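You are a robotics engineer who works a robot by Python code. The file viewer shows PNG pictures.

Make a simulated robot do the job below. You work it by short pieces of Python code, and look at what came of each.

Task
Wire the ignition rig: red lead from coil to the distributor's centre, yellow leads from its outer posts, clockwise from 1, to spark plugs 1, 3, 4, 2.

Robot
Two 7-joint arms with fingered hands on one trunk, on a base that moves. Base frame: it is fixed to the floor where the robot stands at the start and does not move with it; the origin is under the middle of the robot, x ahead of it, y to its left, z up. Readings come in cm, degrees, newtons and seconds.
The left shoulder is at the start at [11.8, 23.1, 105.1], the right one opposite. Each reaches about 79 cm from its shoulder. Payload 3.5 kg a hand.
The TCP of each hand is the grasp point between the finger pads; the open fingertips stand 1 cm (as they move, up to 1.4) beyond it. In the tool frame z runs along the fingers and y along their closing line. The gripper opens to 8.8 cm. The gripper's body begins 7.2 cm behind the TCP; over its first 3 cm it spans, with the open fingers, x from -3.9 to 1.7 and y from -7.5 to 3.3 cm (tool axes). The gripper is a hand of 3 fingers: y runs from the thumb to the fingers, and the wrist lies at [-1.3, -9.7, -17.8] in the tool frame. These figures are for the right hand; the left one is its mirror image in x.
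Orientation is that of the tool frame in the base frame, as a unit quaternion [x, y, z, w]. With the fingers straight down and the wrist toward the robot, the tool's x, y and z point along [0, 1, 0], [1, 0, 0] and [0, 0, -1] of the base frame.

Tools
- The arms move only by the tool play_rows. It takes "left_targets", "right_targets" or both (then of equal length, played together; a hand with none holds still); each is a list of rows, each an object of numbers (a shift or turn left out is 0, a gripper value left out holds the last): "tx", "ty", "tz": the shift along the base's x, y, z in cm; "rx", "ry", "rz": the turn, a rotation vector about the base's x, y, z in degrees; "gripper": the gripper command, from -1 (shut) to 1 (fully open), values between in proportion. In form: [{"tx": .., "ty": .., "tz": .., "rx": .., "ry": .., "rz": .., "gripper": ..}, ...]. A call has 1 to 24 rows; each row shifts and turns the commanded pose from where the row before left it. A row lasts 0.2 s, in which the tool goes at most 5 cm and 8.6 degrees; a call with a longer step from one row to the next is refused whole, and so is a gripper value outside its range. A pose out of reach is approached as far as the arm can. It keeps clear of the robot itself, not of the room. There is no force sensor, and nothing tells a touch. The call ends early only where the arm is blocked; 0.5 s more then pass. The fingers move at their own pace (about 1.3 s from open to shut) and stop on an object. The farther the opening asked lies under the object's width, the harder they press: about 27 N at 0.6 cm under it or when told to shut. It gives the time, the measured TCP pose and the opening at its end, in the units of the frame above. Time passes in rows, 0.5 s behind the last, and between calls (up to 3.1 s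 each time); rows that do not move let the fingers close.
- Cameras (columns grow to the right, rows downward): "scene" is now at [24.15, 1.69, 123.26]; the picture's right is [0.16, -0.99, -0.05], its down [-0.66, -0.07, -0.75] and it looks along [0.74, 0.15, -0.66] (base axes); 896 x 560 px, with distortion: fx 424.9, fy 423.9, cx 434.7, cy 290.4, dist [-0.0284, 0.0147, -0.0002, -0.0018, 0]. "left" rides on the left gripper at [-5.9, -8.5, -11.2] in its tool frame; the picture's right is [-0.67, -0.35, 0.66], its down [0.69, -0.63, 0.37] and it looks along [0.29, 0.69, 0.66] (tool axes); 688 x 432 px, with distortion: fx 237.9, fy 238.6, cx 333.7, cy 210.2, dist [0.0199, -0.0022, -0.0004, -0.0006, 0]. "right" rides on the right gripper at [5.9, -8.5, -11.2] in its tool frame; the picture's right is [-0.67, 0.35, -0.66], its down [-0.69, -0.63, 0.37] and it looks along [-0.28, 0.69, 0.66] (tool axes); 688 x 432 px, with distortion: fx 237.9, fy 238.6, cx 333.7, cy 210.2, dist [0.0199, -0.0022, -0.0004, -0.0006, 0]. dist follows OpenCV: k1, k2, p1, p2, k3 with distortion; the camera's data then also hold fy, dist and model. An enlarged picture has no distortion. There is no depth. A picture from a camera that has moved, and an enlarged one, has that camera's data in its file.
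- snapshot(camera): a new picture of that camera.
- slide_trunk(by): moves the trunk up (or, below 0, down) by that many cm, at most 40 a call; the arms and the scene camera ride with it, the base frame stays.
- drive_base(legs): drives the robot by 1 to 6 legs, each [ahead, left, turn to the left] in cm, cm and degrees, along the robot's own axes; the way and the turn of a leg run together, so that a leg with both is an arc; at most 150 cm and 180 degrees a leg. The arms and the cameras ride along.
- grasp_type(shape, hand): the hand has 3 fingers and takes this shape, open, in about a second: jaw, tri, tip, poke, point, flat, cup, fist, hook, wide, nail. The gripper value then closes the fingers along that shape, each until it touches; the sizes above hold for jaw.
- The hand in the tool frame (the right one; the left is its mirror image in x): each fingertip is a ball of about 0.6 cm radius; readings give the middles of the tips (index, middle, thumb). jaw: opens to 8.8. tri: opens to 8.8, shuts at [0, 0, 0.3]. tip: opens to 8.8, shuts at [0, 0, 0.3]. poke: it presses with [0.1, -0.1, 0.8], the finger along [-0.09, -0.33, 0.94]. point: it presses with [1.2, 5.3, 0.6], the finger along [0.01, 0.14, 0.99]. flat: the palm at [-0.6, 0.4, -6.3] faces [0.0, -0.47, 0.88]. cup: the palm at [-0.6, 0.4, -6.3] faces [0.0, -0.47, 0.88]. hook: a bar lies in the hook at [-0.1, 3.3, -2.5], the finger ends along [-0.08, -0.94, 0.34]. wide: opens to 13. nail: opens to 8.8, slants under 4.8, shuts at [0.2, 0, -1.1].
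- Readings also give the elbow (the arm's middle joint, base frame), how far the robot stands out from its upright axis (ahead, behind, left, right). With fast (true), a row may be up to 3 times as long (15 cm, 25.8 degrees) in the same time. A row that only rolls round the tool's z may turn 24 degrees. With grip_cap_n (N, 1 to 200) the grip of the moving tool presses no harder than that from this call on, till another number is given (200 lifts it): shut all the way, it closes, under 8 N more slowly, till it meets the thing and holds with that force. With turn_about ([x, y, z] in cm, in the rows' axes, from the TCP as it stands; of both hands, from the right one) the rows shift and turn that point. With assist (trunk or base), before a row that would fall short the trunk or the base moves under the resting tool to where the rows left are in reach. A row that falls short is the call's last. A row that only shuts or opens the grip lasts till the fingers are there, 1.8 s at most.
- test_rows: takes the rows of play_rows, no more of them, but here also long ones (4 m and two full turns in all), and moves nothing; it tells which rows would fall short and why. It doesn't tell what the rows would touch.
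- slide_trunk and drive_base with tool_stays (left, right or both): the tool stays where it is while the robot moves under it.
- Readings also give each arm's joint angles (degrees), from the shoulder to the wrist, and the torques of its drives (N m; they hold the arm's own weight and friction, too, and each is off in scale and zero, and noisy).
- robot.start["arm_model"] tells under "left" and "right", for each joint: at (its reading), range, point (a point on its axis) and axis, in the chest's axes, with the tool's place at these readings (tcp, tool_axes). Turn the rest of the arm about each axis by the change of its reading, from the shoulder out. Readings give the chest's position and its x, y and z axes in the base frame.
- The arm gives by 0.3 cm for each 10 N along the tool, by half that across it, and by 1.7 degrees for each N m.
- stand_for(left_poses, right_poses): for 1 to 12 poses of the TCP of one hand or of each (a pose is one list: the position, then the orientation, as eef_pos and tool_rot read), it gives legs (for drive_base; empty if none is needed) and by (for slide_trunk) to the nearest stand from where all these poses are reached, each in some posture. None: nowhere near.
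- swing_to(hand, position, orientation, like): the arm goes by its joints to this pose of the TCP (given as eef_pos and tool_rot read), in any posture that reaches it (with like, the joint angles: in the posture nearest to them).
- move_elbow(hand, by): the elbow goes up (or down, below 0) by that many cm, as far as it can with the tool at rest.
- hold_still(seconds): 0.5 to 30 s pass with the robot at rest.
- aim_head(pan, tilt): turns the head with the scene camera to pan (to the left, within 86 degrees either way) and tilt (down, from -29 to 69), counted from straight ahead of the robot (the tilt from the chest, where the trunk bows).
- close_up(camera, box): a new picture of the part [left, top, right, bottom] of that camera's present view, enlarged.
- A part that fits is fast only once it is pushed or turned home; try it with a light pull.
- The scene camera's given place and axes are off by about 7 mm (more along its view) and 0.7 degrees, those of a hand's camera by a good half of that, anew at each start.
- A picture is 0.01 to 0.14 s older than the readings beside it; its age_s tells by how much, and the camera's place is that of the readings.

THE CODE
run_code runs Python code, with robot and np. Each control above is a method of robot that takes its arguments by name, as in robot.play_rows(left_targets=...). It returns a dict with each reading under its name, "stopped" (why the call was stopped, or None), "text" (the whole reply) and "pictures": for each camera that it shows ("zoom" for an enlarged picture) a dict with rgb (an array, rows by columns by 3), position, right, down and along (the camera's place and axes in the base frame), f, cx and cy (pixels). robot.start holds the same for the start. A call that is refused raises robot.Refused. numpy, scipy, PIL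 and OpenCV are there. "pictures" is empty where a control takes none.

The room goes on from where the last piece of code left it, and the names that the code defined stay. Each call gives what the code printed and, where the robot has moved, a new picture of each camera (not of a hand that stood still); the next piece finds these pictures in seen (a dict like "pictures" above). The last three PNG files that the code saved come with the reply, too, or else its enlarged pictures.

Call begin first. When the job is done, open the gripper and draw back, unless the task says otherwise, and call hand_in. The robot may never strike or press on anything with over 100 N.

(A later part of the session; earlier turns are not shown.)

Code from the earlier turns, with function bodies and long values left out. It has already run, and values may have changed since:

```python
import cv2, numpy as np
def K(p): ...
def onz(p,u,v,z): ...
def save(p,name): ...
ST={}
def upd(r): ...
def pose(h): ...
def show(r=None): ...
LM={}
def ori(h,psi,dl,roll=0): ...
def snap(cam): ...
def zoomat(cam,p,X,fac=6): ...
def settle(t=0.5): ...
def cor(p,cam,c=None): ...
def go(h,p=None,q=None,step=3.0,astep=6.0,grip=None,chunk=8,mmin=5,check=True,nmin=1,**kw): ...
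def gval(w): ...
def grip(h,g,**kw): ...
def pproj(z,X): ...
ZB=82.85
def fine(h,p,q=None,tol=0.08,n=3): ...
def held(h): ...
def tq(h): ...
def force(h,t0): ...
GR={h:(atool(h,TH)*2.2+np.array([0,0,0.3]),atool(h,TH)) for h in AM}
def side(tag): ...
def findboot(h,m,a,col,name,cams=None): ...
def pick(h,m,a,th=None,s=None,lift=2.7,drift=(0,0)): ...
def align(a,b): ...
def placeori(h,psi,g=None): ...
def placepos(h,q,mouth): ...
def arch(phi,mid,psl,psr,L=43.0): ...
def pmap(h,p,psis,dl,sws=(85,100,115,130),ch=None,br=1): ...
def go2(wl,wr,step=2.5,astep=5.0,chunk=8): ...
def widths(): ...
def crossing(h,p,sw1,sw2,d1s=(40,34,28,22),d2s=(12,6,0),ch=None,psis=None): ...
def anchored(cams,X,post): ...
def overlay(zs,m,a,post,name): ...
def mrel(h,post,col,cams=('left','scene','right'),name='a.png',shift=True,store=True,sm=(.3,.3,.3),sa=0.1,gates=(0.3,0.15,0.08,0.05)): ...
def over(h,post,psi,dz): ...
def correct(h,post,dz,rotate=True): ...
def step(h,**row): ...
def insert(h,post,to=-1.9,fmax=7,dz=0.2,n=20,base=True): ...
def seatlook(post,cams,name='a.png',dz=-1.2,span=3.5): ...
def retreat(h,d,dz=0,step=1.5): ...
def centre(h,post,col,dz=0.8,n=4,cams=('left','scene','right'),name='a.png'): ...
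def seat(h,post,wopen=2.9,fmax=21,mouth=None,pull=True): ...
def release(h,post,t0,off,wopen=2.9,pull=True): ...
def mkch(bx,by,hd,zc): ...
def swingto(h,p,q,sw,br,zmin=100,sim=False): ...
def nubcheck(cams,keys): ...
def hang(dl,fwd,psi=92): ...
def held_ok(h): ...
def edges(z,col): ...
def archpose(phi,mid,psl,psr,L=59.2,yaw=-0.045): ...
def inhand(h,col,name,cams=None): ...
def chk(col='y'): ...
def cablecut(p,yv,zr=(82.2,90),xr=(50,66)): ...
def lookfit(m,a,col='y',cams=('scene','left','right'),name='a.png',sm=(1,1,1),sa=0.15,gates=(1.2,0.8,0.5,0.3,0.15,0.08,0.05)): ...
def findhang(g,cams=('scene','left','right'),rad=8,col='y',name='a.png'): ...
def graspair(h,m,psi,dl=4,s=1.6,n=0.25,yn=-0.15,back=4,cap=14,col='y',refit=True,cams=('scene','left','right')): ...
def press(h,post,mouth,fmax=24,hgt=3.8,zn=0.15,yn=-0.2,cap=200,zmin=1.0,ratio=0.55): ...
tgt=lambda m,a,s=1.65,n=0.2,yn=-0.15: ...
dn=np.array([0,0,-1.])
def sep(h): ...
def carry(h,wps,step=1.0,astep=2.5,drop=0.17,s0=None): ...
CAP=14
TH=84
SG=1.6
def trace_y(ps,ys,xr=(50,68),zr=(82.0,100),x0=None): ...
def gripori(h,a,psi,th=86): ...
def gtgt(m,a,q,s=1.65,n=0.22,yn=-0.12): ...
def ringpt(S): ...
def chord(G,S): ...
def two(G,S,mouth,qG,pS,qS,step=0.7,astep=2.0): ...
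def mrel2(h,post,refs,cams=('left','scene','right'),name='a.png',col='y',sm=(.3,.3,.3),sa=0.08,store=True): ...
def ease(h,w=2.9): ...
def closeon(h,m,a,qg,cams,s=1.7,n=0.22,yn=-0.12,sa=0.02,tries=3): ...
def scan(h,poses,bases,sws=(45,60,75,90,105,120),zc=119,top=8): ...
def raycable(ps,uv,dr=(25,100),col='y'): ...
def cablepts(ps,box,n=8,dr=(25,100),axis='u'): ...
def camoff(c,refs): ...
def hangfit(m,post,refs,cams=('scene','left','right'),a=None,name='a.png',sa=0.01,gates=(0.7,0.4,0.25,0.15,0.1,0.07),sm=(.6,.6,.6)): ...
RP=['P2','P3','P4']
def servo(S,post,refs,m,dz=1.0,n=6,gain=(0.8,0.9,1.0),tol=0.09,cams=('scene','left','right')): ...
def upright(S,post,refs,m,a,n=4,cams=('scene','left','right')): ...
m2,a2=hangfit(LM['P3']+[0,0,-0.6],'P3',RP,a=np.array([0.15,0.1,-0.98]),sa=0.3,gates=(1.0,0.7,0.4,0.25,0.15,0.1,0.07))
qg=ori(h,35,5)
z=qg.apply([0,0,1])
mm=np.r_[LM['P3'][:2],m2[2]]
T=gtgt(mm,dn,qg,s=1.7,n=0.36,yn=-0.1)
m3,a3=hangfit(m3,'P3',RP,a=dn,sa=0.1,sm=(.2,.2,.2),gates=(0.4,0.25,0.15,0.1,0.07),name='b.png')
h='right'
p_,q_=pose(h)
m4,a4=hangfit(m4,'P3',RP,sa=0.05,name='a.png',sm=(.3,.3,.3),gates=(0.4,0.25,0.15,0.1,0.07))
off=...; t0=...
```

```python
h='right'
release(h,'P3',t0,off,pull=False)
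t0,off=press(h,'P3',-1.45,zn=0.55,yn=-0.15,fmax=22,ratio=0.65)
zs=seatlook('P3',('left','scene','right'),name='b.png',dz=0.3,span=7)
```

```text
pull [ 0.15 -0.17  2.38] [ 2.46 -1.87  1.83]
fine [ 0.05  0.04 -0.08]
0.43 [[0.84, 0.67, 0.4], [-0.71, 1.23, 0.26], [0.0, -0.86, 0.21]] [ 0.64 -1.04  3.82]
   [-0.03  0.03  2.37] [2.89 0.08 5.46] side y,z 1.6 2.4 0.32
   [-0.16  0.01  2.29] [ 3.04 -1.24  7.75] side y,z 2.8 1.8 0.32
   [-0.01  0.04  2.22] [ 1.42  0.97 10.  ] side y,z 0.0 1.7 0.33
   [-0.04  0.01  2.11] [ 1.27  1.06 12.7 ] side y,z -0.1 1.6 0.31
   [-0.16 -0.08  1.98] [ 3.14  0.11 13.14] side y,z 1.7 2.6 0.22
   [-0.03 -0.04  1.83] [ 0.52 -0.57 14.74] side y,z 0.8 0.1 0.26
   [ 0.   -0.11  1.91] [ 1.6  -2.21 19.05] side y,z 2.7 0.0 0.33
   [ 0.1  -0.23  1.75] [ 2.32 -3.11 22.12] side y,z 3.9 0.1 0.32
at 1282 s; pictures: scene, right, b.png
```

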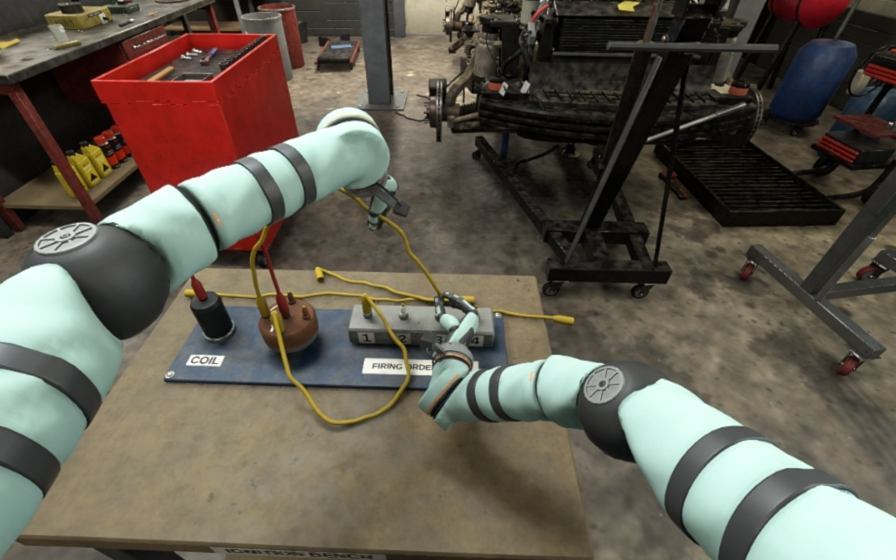

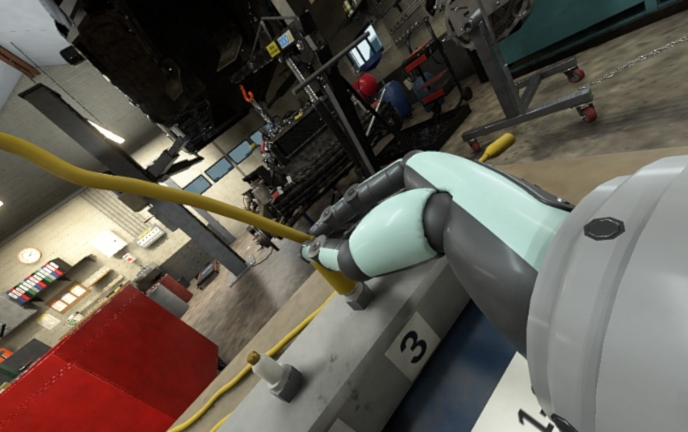

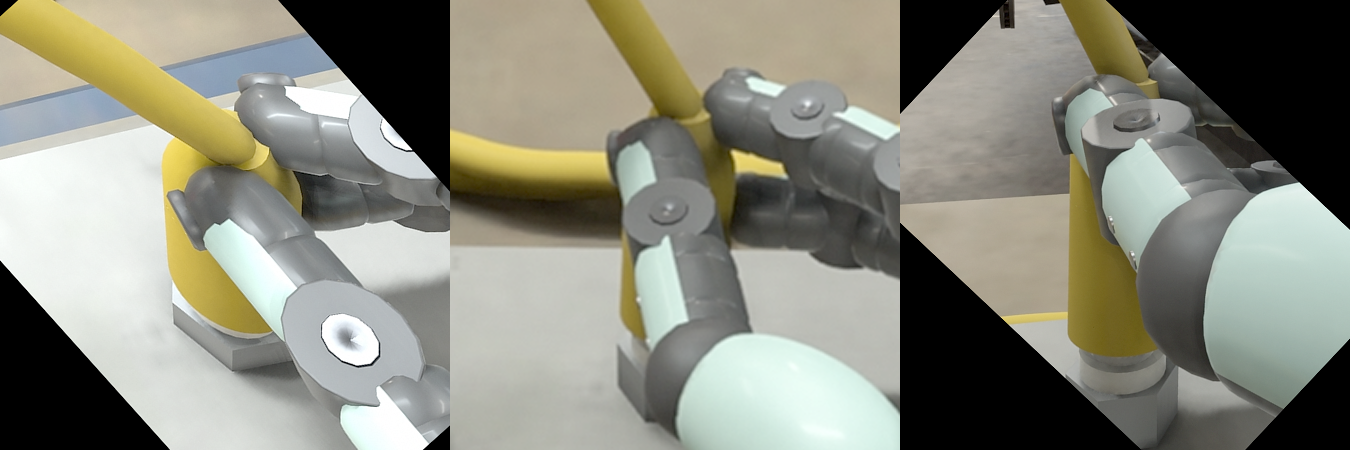

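```python
h='right'
for i in range(5):
    step(h,tz=-0.2,tx=-0.03,ty=0.04); F=force(h,t0); e=pose(h)[0]+off-LM['P3']; print(e,F,ST[h+'_fingertips'])
    if F[2]>29: break
zs=seatlook('P3',('left','scene','right'),name='b.png',dz=0.3,span=7)
```

```text
[-0.14 -0.17  1.64] [ 3.89 -2.6  22.68] [[0.69, 0.84, 0.43], [-1.25, 0.96, 0.32], [0.75, -0.52, 0.23]]
[-0.18 -0.22  1.2 ] [-0.75 -4.7  16.47] [[0.92, 0.93, 0.33], [-0.59, 1.11, 0.4], [1.01, -0.63, 0.22]]
[-0.21 -0.12  1.01] [-0.52 -5.2  16.76] [[0.92, 0.93, 0.33], [-0.59, 1.11, 0.4], [0.98, -0.73, 0.26]]
[-0.39 -0.07  0.85] [ 0.34 -5.65 18.5 ] [[0.87, 0.99, 0.4], [-0.59, 1.11, 0.4], [1.09, -0.69, 0.17]]
[-0.31 -0.09  0.66] [ 0.46 -6.32 19.53] [[0.87, 0.99, 0.4], [-0.59, 1.11, 0.4], [1.09, -0.69, 0.17]]
at 1284 s; pictures: scene, right, b.png
```

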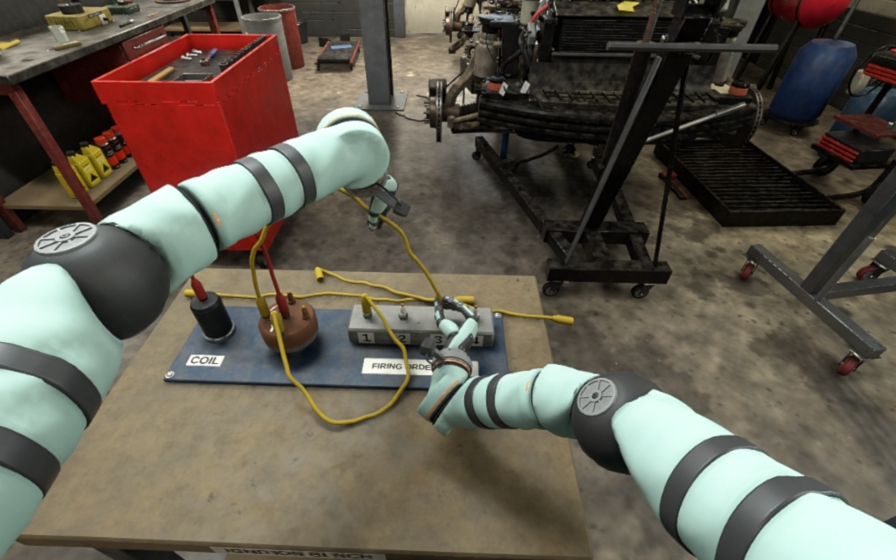

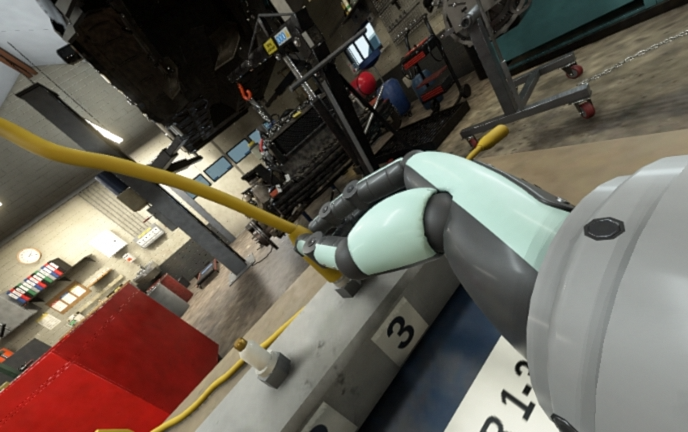

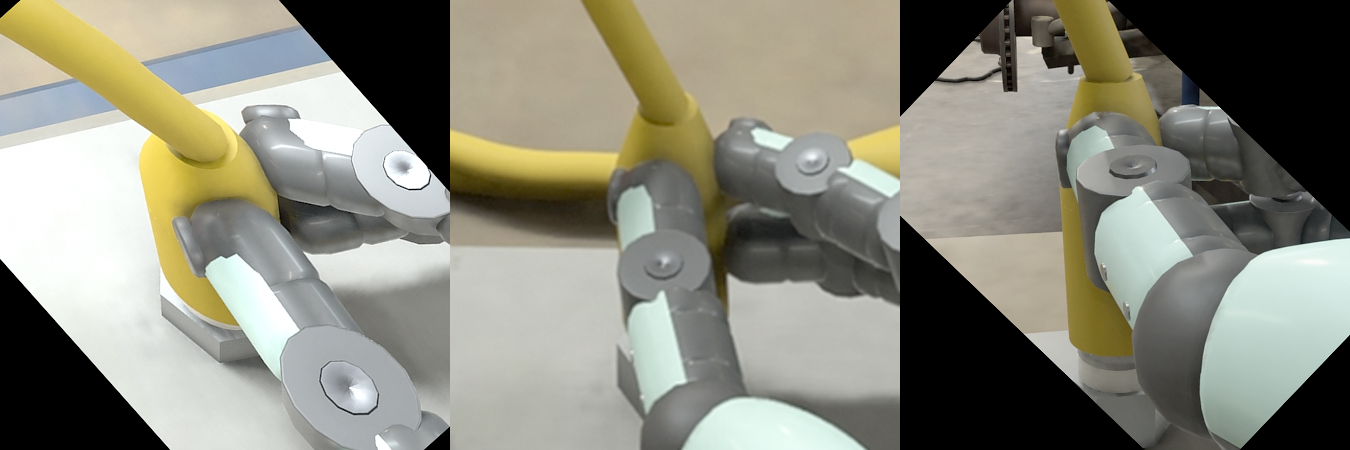

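```python
h='right'
release(h,'P3',t0,off,pull=False,wopen=3.1)
p_,q_=pose(h); go(h,p_-3.5*q_.apply([0,0,1])+[0,0,1.0],ori(h,35,5),step=0.7,check=False); settle()
m4,a4=hangfit(LM['P3']+[0,0,-1.6],'P3',RP,sa=0.05,name='a.png',sm=(.3,.3,.3),gates=(0.4,0.25,0.15,0.1,0.07))
zs=seatlook('P3',('left','scene','right'),name='b.png',dz=-1.7,span=3)
```

```text
pull [-0.37 -0.23  1.08] [-5.97 -8.81  2.55]
mouth [84.29 -7.26 88.83] axis [-0.022, -0.027, -0.999] n [85, 160, 88] 
    [('scene', 1, [-0.0, 0.02, 0.0]), ('left', 2, [0.09, 0.08, 0.02]), ('right', 1, [0.07, -0.12, 0.02])] | mouth-nub [-0.01 -0.01 -1.63]
at 1291 s; pictures: scene, right, left, a.png, b.png
```

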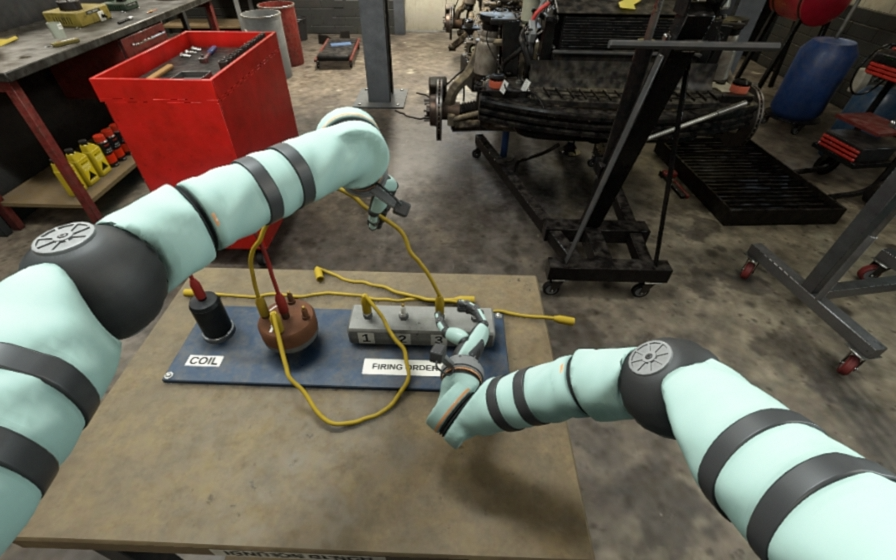

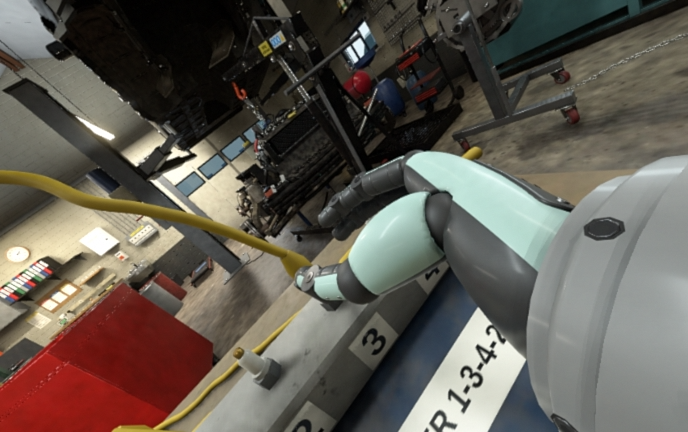

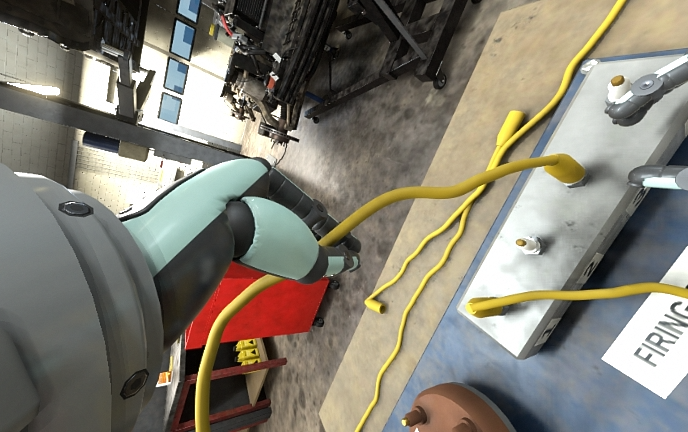

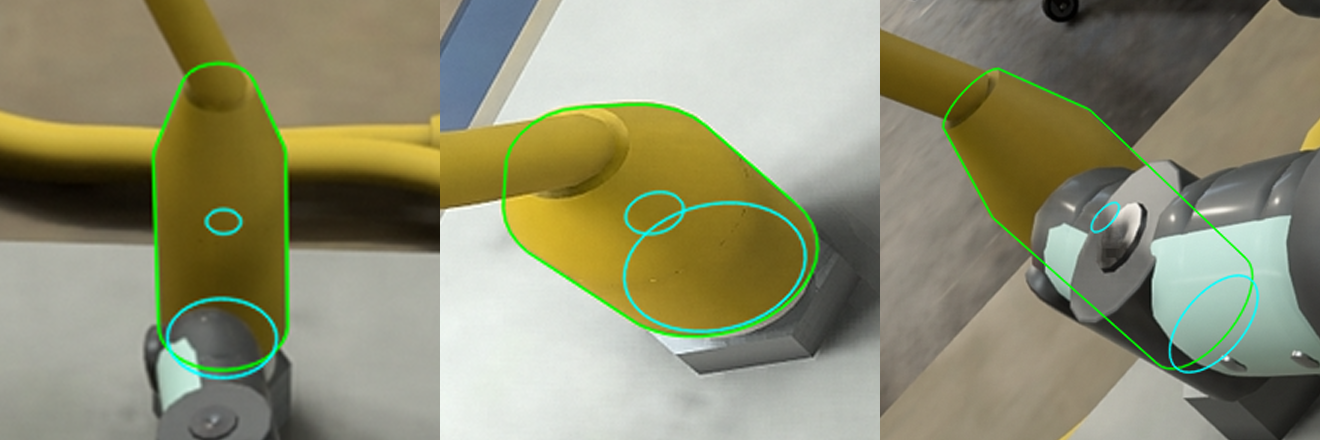

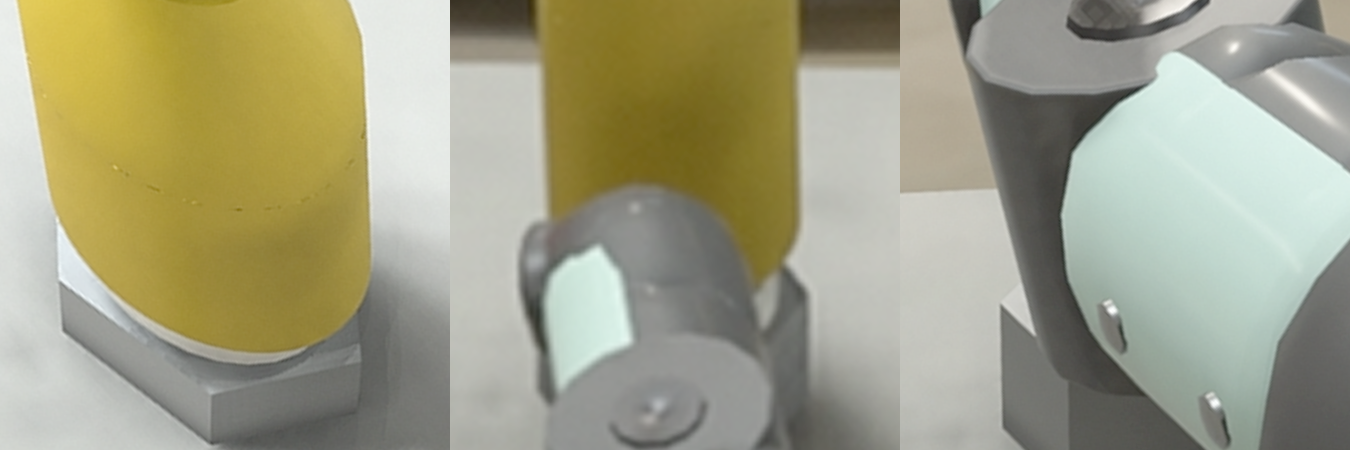

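```python
h='right'
p_,q_=pose(h); go(h,[p_[0],p_[1],LM['P3'][2]-1.63+3.9],step=0.7,check=False)
t0,off=press(h,'P3',-1.63,zn=0.36,yn=-0.15,fmax=27,ratio=0.7,hgt=3.9,zmin=1.3)
zs=seatlook('P3',('left','scene','right'),name='b.png',dz=0.3,span=7)
```

```text
fine [0.05 0.02 0.  ]
0.26 [[0.7, 0.37, 0.35], [-0.87, 0.99, 0.31], [-0.04, -0.9, 0.23]] [ 3.01 -3.48  4.67]
   [ 0.09 -0.15  2.42] [ 5.14 -2.26  8.39] side y,z 4.8 2.9 0.24
   [-0.01 -0.25  2.28] [ 6.33 -2.74 10.46] side y,z 5.9 3.6 0.2
   [ 0.03 -0.05  2.12] [ 4.67 -1.78 10.25] side y,z 4.1 2.8 0.17
   [0.   0.   2.02] [ 5.25 -1.83 12.29] side y,z 4.5 3.3 0.17
   [-0.04 -0.04  2.04] [ 6.31 -0.65 15.62] side y,z 4.1 4.8 0.14
   [-0.09 -0.01  1.99] [ 7.53  0.99 18.84] side y,z 3.5 6.7 0.13
   [-0.18 -0.07  1.96] [ 8.13  0.2  22.51] side y,z 4.5 6.8 0.1
   [-0.15 -0.06  1.94] [ 6.13  0.21 25.21] side y,z 3.3 5.2 0.1
   [-0.07 -0.11  1.8 ] [ 5.69  1.06 27.96] side y,z 2.4 5.3 0.1
at 1303 s; pictures: scene, right, left, b.png
```

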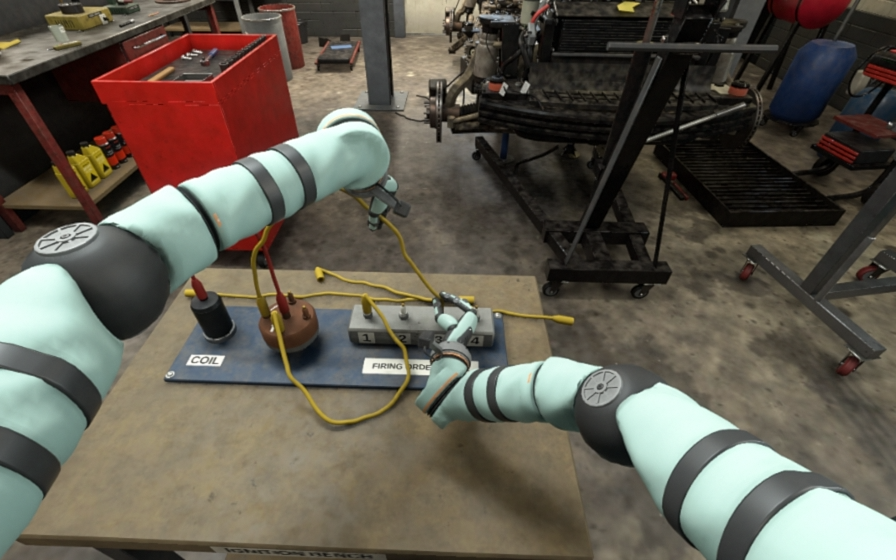

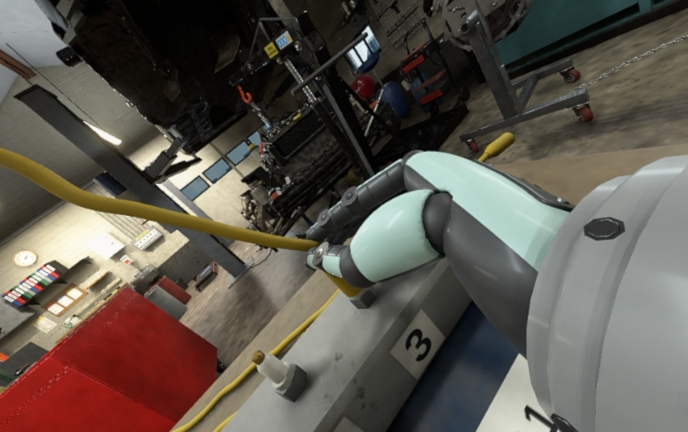

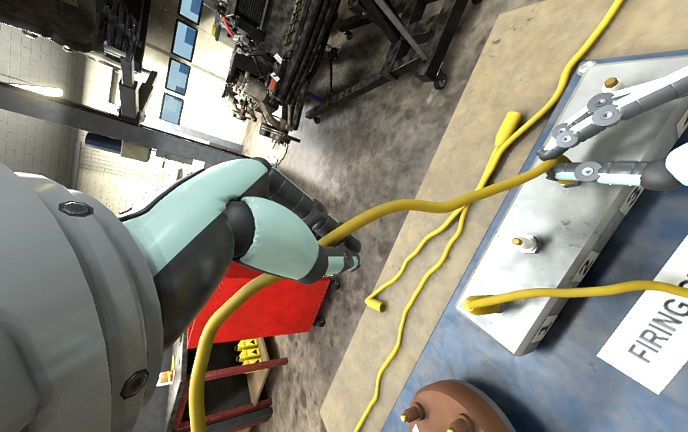

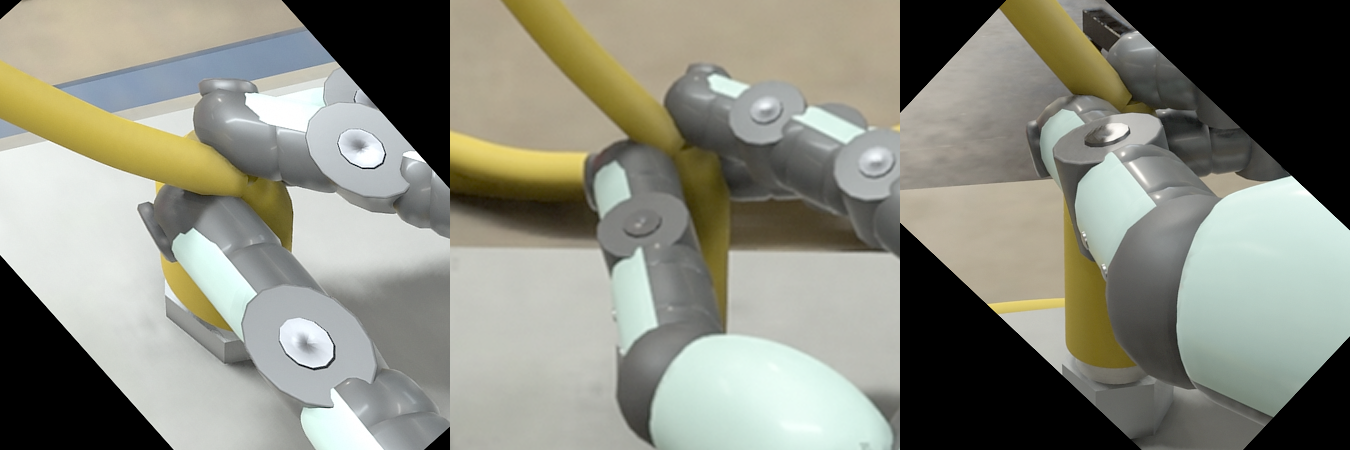

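```python
h='right'
release(h,'P3',t0,off,wopen=3.1)
step(h,tz=0.6); retreat(h,6,dz=1.5,step=0.8); go(h,(70,-22,98),step=2); settle()
zs=seatlook('P3',('left','scene','right'),name='b.png',dz=0.3,span=7)
qS=ori('left',-85,100)
for P in [(80,2,107.5),(75,1.5,103),(72.5,1,98.5)]:
    go('left',np.array(P)-qS.apply([0,0,-2.2]),qS,step=0.8,astep=3); print(np.linalg.norm(ringpt('left')-(LM['P3']+[0,0,2.3])))
grip('left',gval(5),grip_cap_n=200); settle(1)
go('left',pose('left')[0]+[0,0,12],step=1.5); settle(1); show()
```

```text
pull [0.07 0.   2.19] [-3.61 -5.04 -5.42]
17.980080555016343
16.377205481506035
15.599436636924061
left [ 72.27   1.43 108.26] x [-0.08  0.98  0.17] y [1.   0.08 0.  ] z [-0.01  0.17 -0.98] w 4.88 q [90.4, 43.7, -75.6, 97.3, 87.7, -101.7, 102.7] elb [48.56, 23.97, 127.4]
right [ 70.   -21.98  97.77] x [0.07 0.05 1.  ] y [ 0.57 -0.82  0.  ] z [ 0.82  0.57 -0.09] w 3.21 q [73.2, 42.3, -113.2, 112.9, 24.2, -126.0, -99.6] elb [52.79, -45.95, 116.83]
t 1326.6 base [18.56, -12.71, 5.1] chest [17.62, -12.72, 123.21] trunk [-30.6, 14.8] out [60.6, 25.6, 39.7, 43.6]
at 1327 s; pictures: scene, right, left, b.png
```

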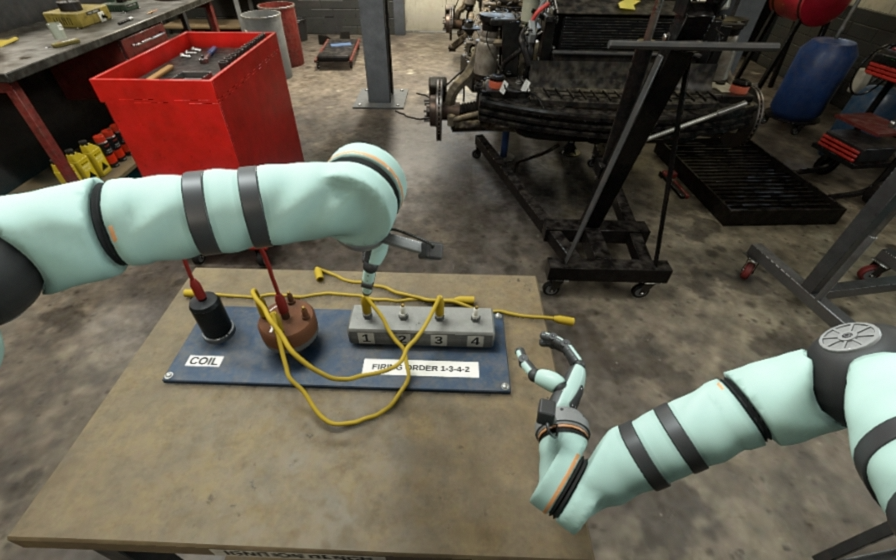

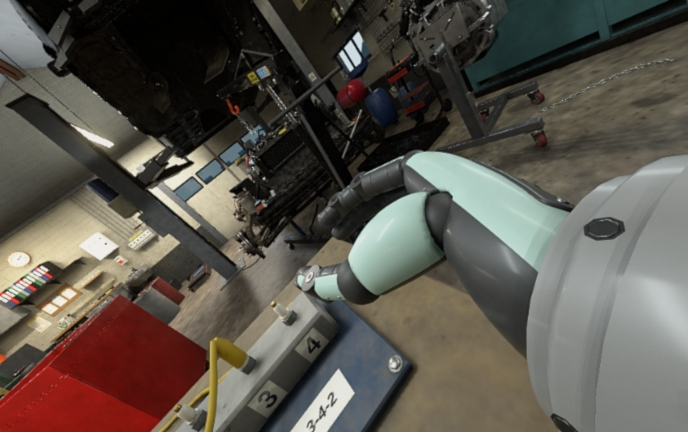

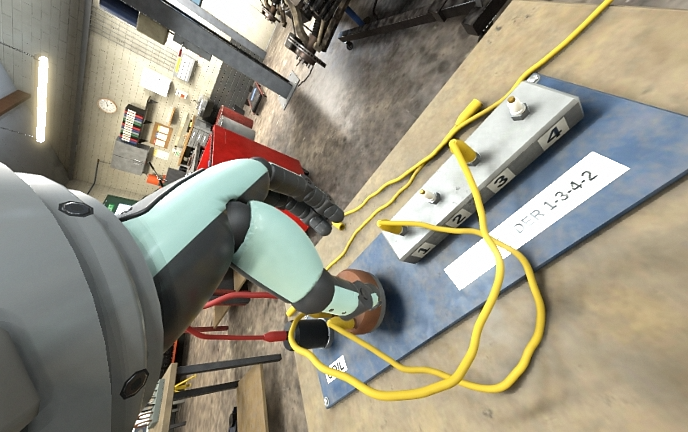

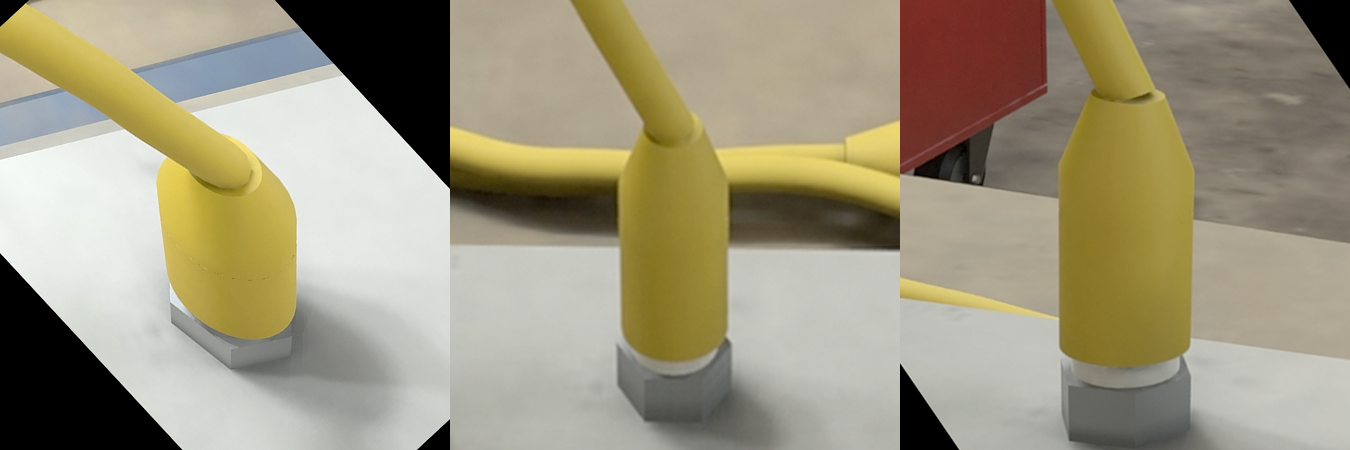

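```python
go('left',(73,-17,114),ori('left',-95,100),step=2.5); grip('right',gval(2.8)); settle()
p=cor(snap('left'),'left'); pR,qR=pose('right'); print(p['position'])
z=cor(zoomat('left',p,pR+qR.apply([0,-1,-5]),1.6),'left')
yy,zz=np.meshgrid(np.arange(-12,8,0.025),np.arange(3,-14,-0.025))
X=pR+qR.apply(np.stack([np.zeros(yy.size),yy.ravel(),zz.ravel()],1)); uv=pproj(z,X).reshape(yy.shape+(2,)).astype(np.float32)
im=cv2.remap(z['rgb'],uv[...,0],uv[...,1],cv2.INTER_LINEAR)
for k in range(-12,9,2): cv2.line(im,(int((k+12)*40),0),(int((k+12)*40),im.shape[0]),(255,0,0) if k==0 else (255,255,255),1)
for k in range(2,-14,-2): cv2.line(im,(0,int((3-k)*40)),(im.shape[1],int((3-k)*40)),(255,0,0) if k==0 else (255,255,255),1)
save(im,'a.png')
upd(robot.aim_head(pan=-60,tilt=48)); settle(); S1=cor(snap('scene'),'scene'); save(S1['rgb'],'b.png')
```

```text
[ 63.66 -23.81 124.2 ]
at 1334 s; pictures: scene, right, left, a.png, b.png
```

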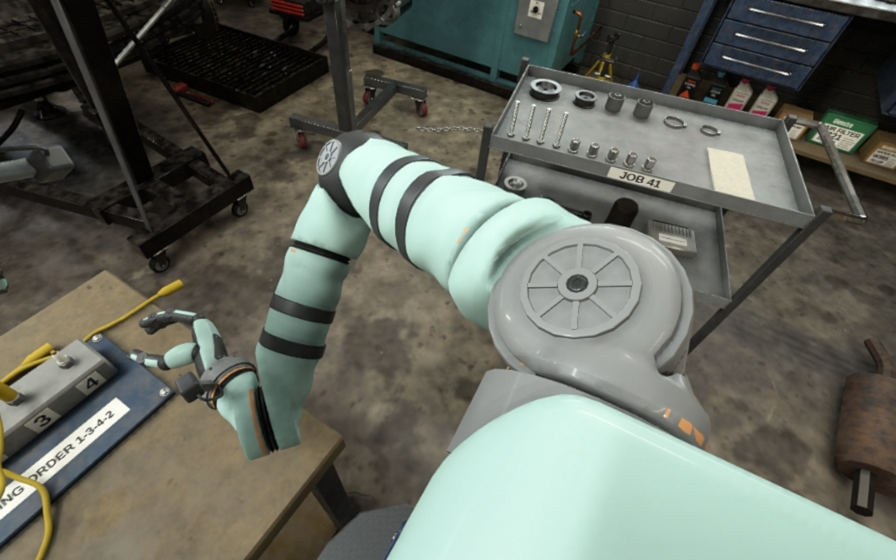

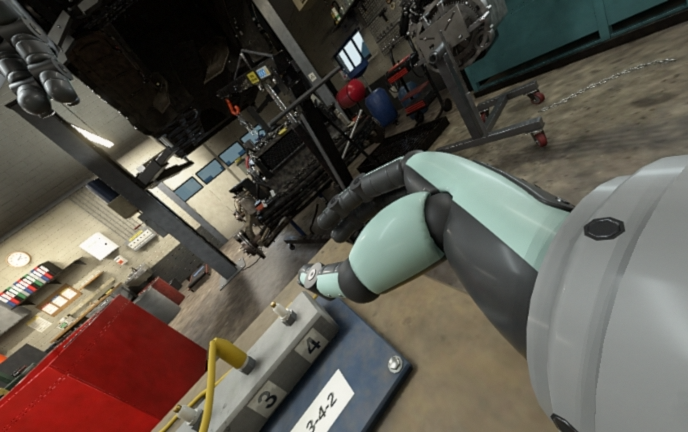

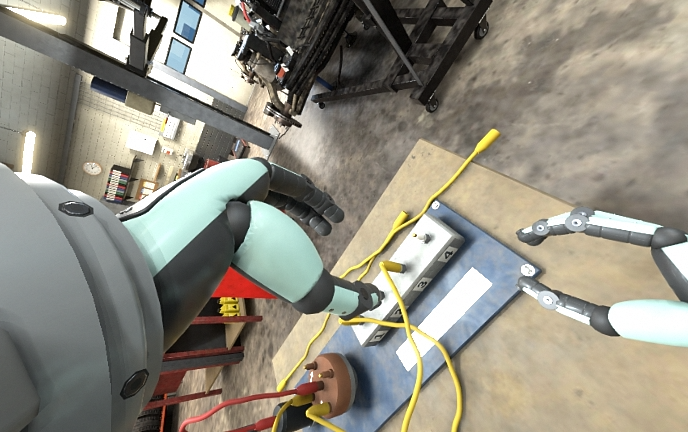

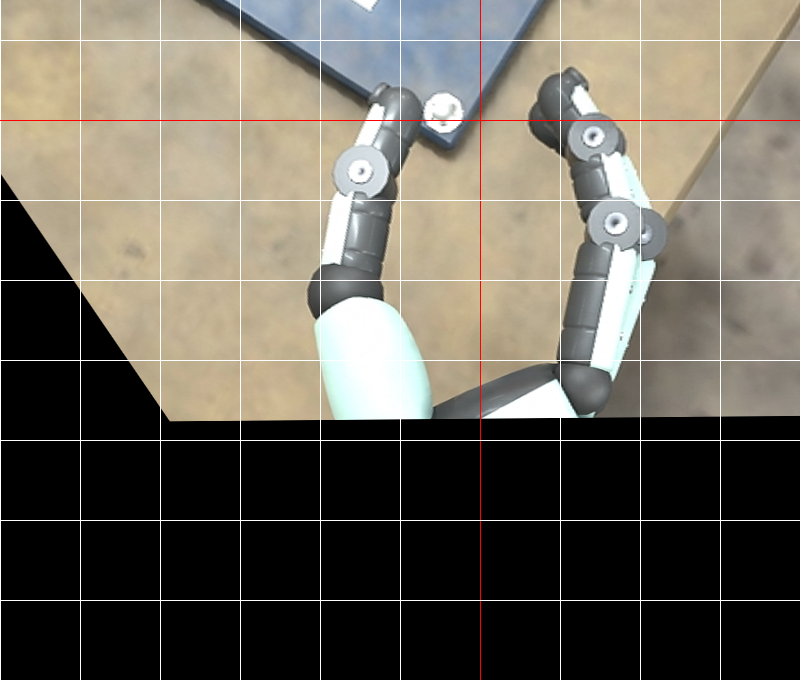

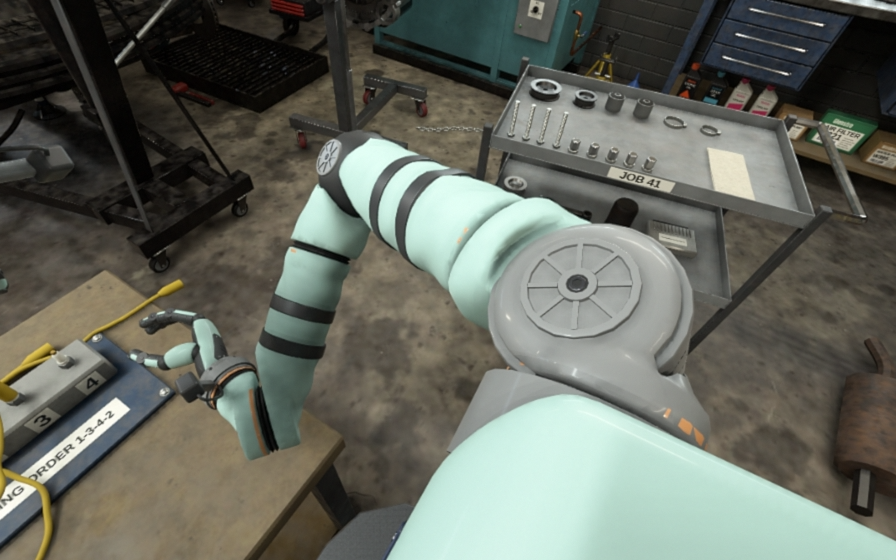

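```python
for nm,uv,zs_ in [('cart near-left top',(487,128),(75,85,95)),('cart near-right top',(822,210),(75,85,95)),('handle',(862,220),(85,95)),('muffler',(840,420),(0,8)),('muffler',(865,510),(0,8)),('hoist wheel',(160,270),(0,)),('hoist wheel',(240,215),(0,)),('stand wheel',(302,148),(0,)),('chain',(420,128),(0,)),('bench corner',(105,270),(82,)),('bench corner',(343,438),(82,))]:
    print(nm,[np.round(onz(S1,*uv,z_)).tolist() for z_ in zs_])
go('left',(62,5,116),ori('left',-85,90),step=3)
swingto('right',np.array([60,-25,114.]),ori('right',95,85),80,-1,sim=True)
show()
```

```text
cart near-left top [[80.0, -130.0, 75.0], [72.0, -114.0, 85.0], [64.0, -98.0, 95.0]]
cart near-right top [[-13.0, -155.0, 75.0], [-8.0, -136.0, 85.0], [-2.0, -116.0, 95.0]]
handle [[-16.0, -138.0, 85.0], [-9.0, -118.0, 95.0]]
muffler [[-71.0, -161.0, 0.0], [-66.0, -153.0, 8.0]]
muffler [[-80.0, -129.0, 0.0], [-74.0, -123.0, 8.0]]
hoist wheel [[189.0, -54.0, 0.0]]
hoist wheel [[191.0, -99.0, 0.0]]
stand wheel [[210.0, -159.0, 0.0]]
chain [[170.0, -221.0, 0.0]]
bench corner [[104.0, -28.0, 82.0]]
bench corner [[47.0, -31.0, 82.0]]
swing right [  69.   67.  -42.  136.  104. -115.  118.] tcp box [ 60.   -30.28  98.15] [ 71.62 -22.01 113.99]
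left [ 61.82   4.87 116.12] x [-0.09  1.   -0.01] y [1.   0.09 0.  ] z [ 0.   -0.01 -1.  ] w 4.88 q [94.3, 66.0, -67.9, 124.9, 102.2, -102.0, 112.9] elb [41.85, 32.15, 132.6]
right [ 70.   -21.96  97.77] x [0.07 0.05 1.  ] y [ 0.57 -0.82  0.  ] z [ 0.82  0.57 -0.09] w 2.77 q [73.2, 42.3, -113.3, 112.8, 24.2, -125.9, -99.6] elb [52.79, -45.95, 116.83]
t 1337.2 base [18.56, -12.71, 5.1] chest [17.46, -12.6, 123.32] trunk [-30.6, 14.8] out [52.5, 25.6, 48.8, 43.6]
at 1337 s; pictures: scene, left
```

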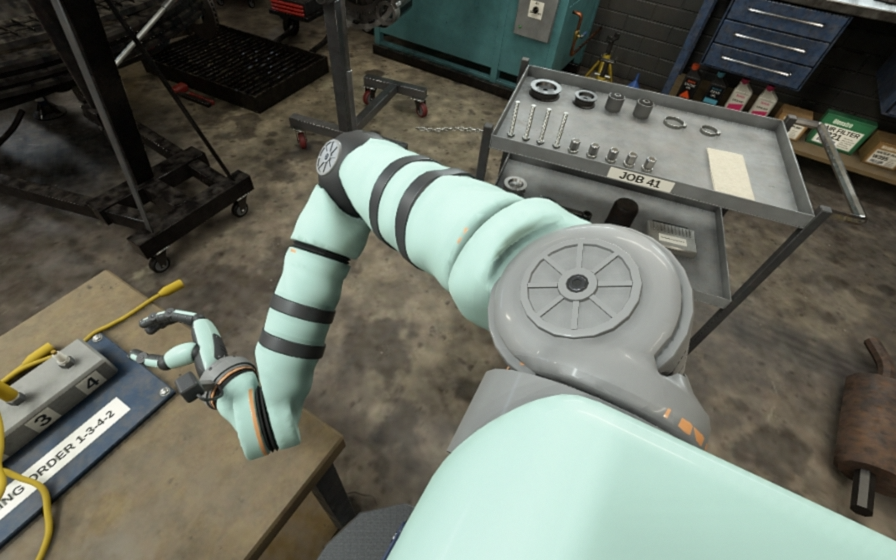

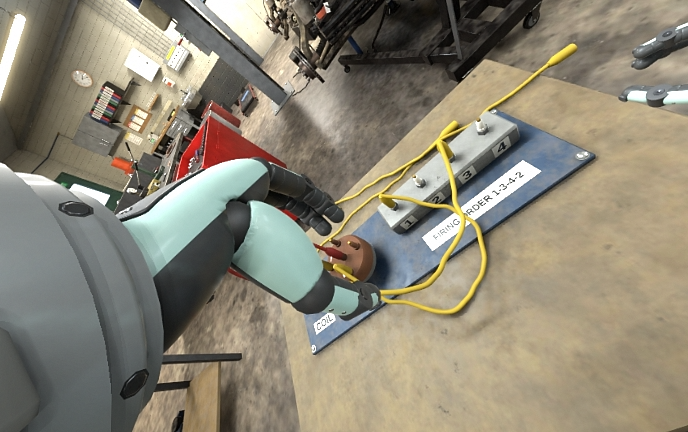

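```python
go('right',(68,-24,104),step=2)
swingto('right',np.array([64,-22,115.]),ori('right',95,85),80,-1,zmin=98)
r=upd(robot.drive_base(legs=[[-10,0,0],[0,-52,0]])); print(r['stopped'],ST['base'] if 'base' in ST else ''); show()
r=upd(robot.drive_base(legs=[[0,0,85]])); print(r['stopped'])
upd(robot.aim_head(pan=-80,tilt=45)); settle(); show()
```

```text
swing right [  75.   60.  -47.  126.  102. -114.  115.] tcp box [ 64.   -30.1  104.37] [ 71.07 -22.01 115.  ]
  -> [77.0, 61.5, -49.7, 125.9, 101.4, -111.9, 115.3]
None 
left [ 56.83 -47.76 116.07] x [-0.09  1.   -0.  ] y [1.   0.09 0.  ] z [ 0. -0. -1.] w 4.88 q [94.1, 66.0, -68.0, 124.9, 102.0, -101.9, 113.0] elb [36.55, -20.04, 132.54]
right [ 59.1  -74.56 115.01] x [-0.09  0.99  0.09] y [ 1.    0.09 -0.01] z [-0.01  0.09 -1.  ] w 2.78 q [77.2, 61.5, -49.7, 125.9, 101.6, -112.0, 115.3] elb [44.89, -105.72, 125.8]
t 1346.1 base [13.62, -65.14, 5.2] chest [12.44, -65.35, 123.23] trunk [-30.8, 14.6] out [50.4, 26.2, 48.7, 50.1]
None
left [ -0.02 -20.56 116.04] x [-1.    0.   -0.01] y [0. 1. 0.] z [ 0.01  0.   -1.  ] w 4.88 q [94.1, 66.0, -68.0, 124.9, 102.0, -101.9, 112.9] elb [-28.9, -37.97, 132.49]
right [ 26.92 -20.82 114.95] x [-1.    0.    0.08] y [ 0.  1. -0.] z [-0.08 -0.   -1.  ] w 2.78 q [77.2, 61.5, -49.7, 125.9, 101.6, -112.0, 115.3] elb [56.86, -37.3, 125.92]
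t 1351.7 base [13.52, -65.15, 89.9] chest [13.57, -66.18, 123.31] trunk [-30.8, 14.6] out [50.4, 24.8, 48.8, 50.0]
at 1352 s; pictures: scene, right, left
```

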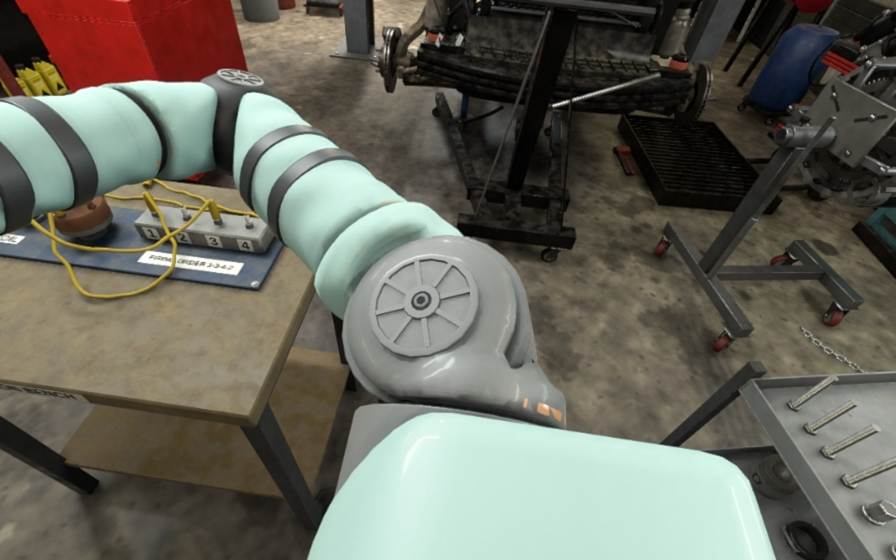

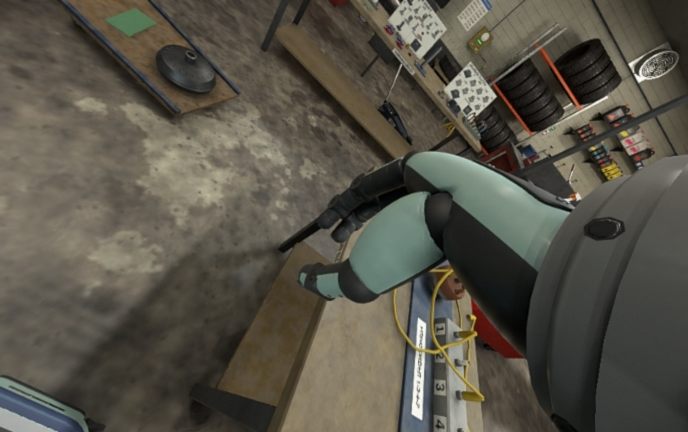

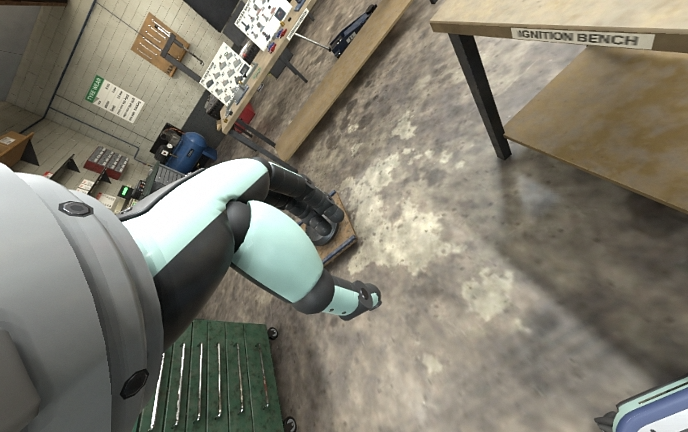

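```python
print(TH,SG,CAP,ZB)
show()
```

```text
84 1.6 14 82.85
left [ -0.02 -20.56 116.04] x [-1.    0.   -0.01] y [0. 1. 0.] z [ 0.01  0.   -1.  ] w 4.88 q [94.1, 66.0, -68.0, 124.9, 102.0, -101.9, 112.9] elb [-28.9, -37.97, 132.49]
right [ 26.92 -20.82 114.95] x [-1.    0.    0.08] y [ 0.  1. -0.] z [-0.08 -0.   -1.  ] w 2.78 q [77.2, 61.5, -49.7, 125.9, 101.6, -112.0, 115.3] elb [56.86, -37.3, 125.92]
t 1351.7 base [13.52, -65.15, 89.9] chest [13.57, -66.18, 123.31] trunk [-30.8, 14.6] out [50.4, 24.8, 48.8, 50.0]
at 1352 s; pictures: none, as the robot has not moved
```

```python
p=snap('scene'); save(p,'a.png')
```

```text
at 1352 s; pictures: a.png
```

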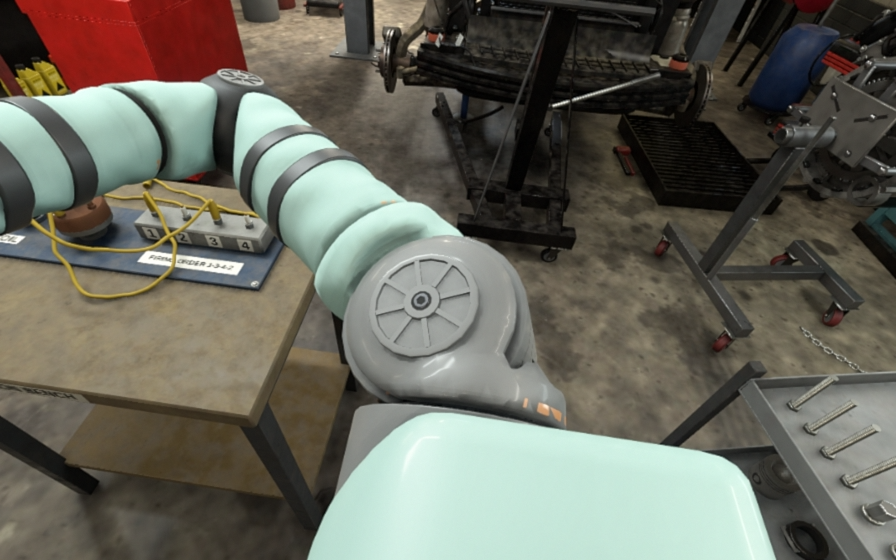

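```python
r=upd(robot.drive_base(legs=[[-2,-60,0]])); print(r['stopped']); show()
```

```text
None
left [ 58.68 -22.42 116.19] x [-1.  0. -0.] y [0. 1. 0.] z [ 0.  0. -1.] w 4.88 q [94.1, 66.0, -68.0, 124.9, 102.0, -101.9, 113.0] elb [29.45, -40.3, 132.48]
right [ 85.78 -22.58 114.96] x [-1.    0.    0.09] y [ 0.  1. -0.] z [-0.09 -0.   -1.  ] w 2.78 q [77.2, 61.5, -49.7, 125.9, 101.6, -112.0, 115.3] elb [115.46, -39.1, 126.15]
t 1355.5 base [72.74, -66.96, 90.1] chest [72.42, -68.26, 123.37] trunk [-30.8, 14.6] out [50.4, 25.1, 48.7, 50.1]
at 1355 s; pictures: scene, right, left
```

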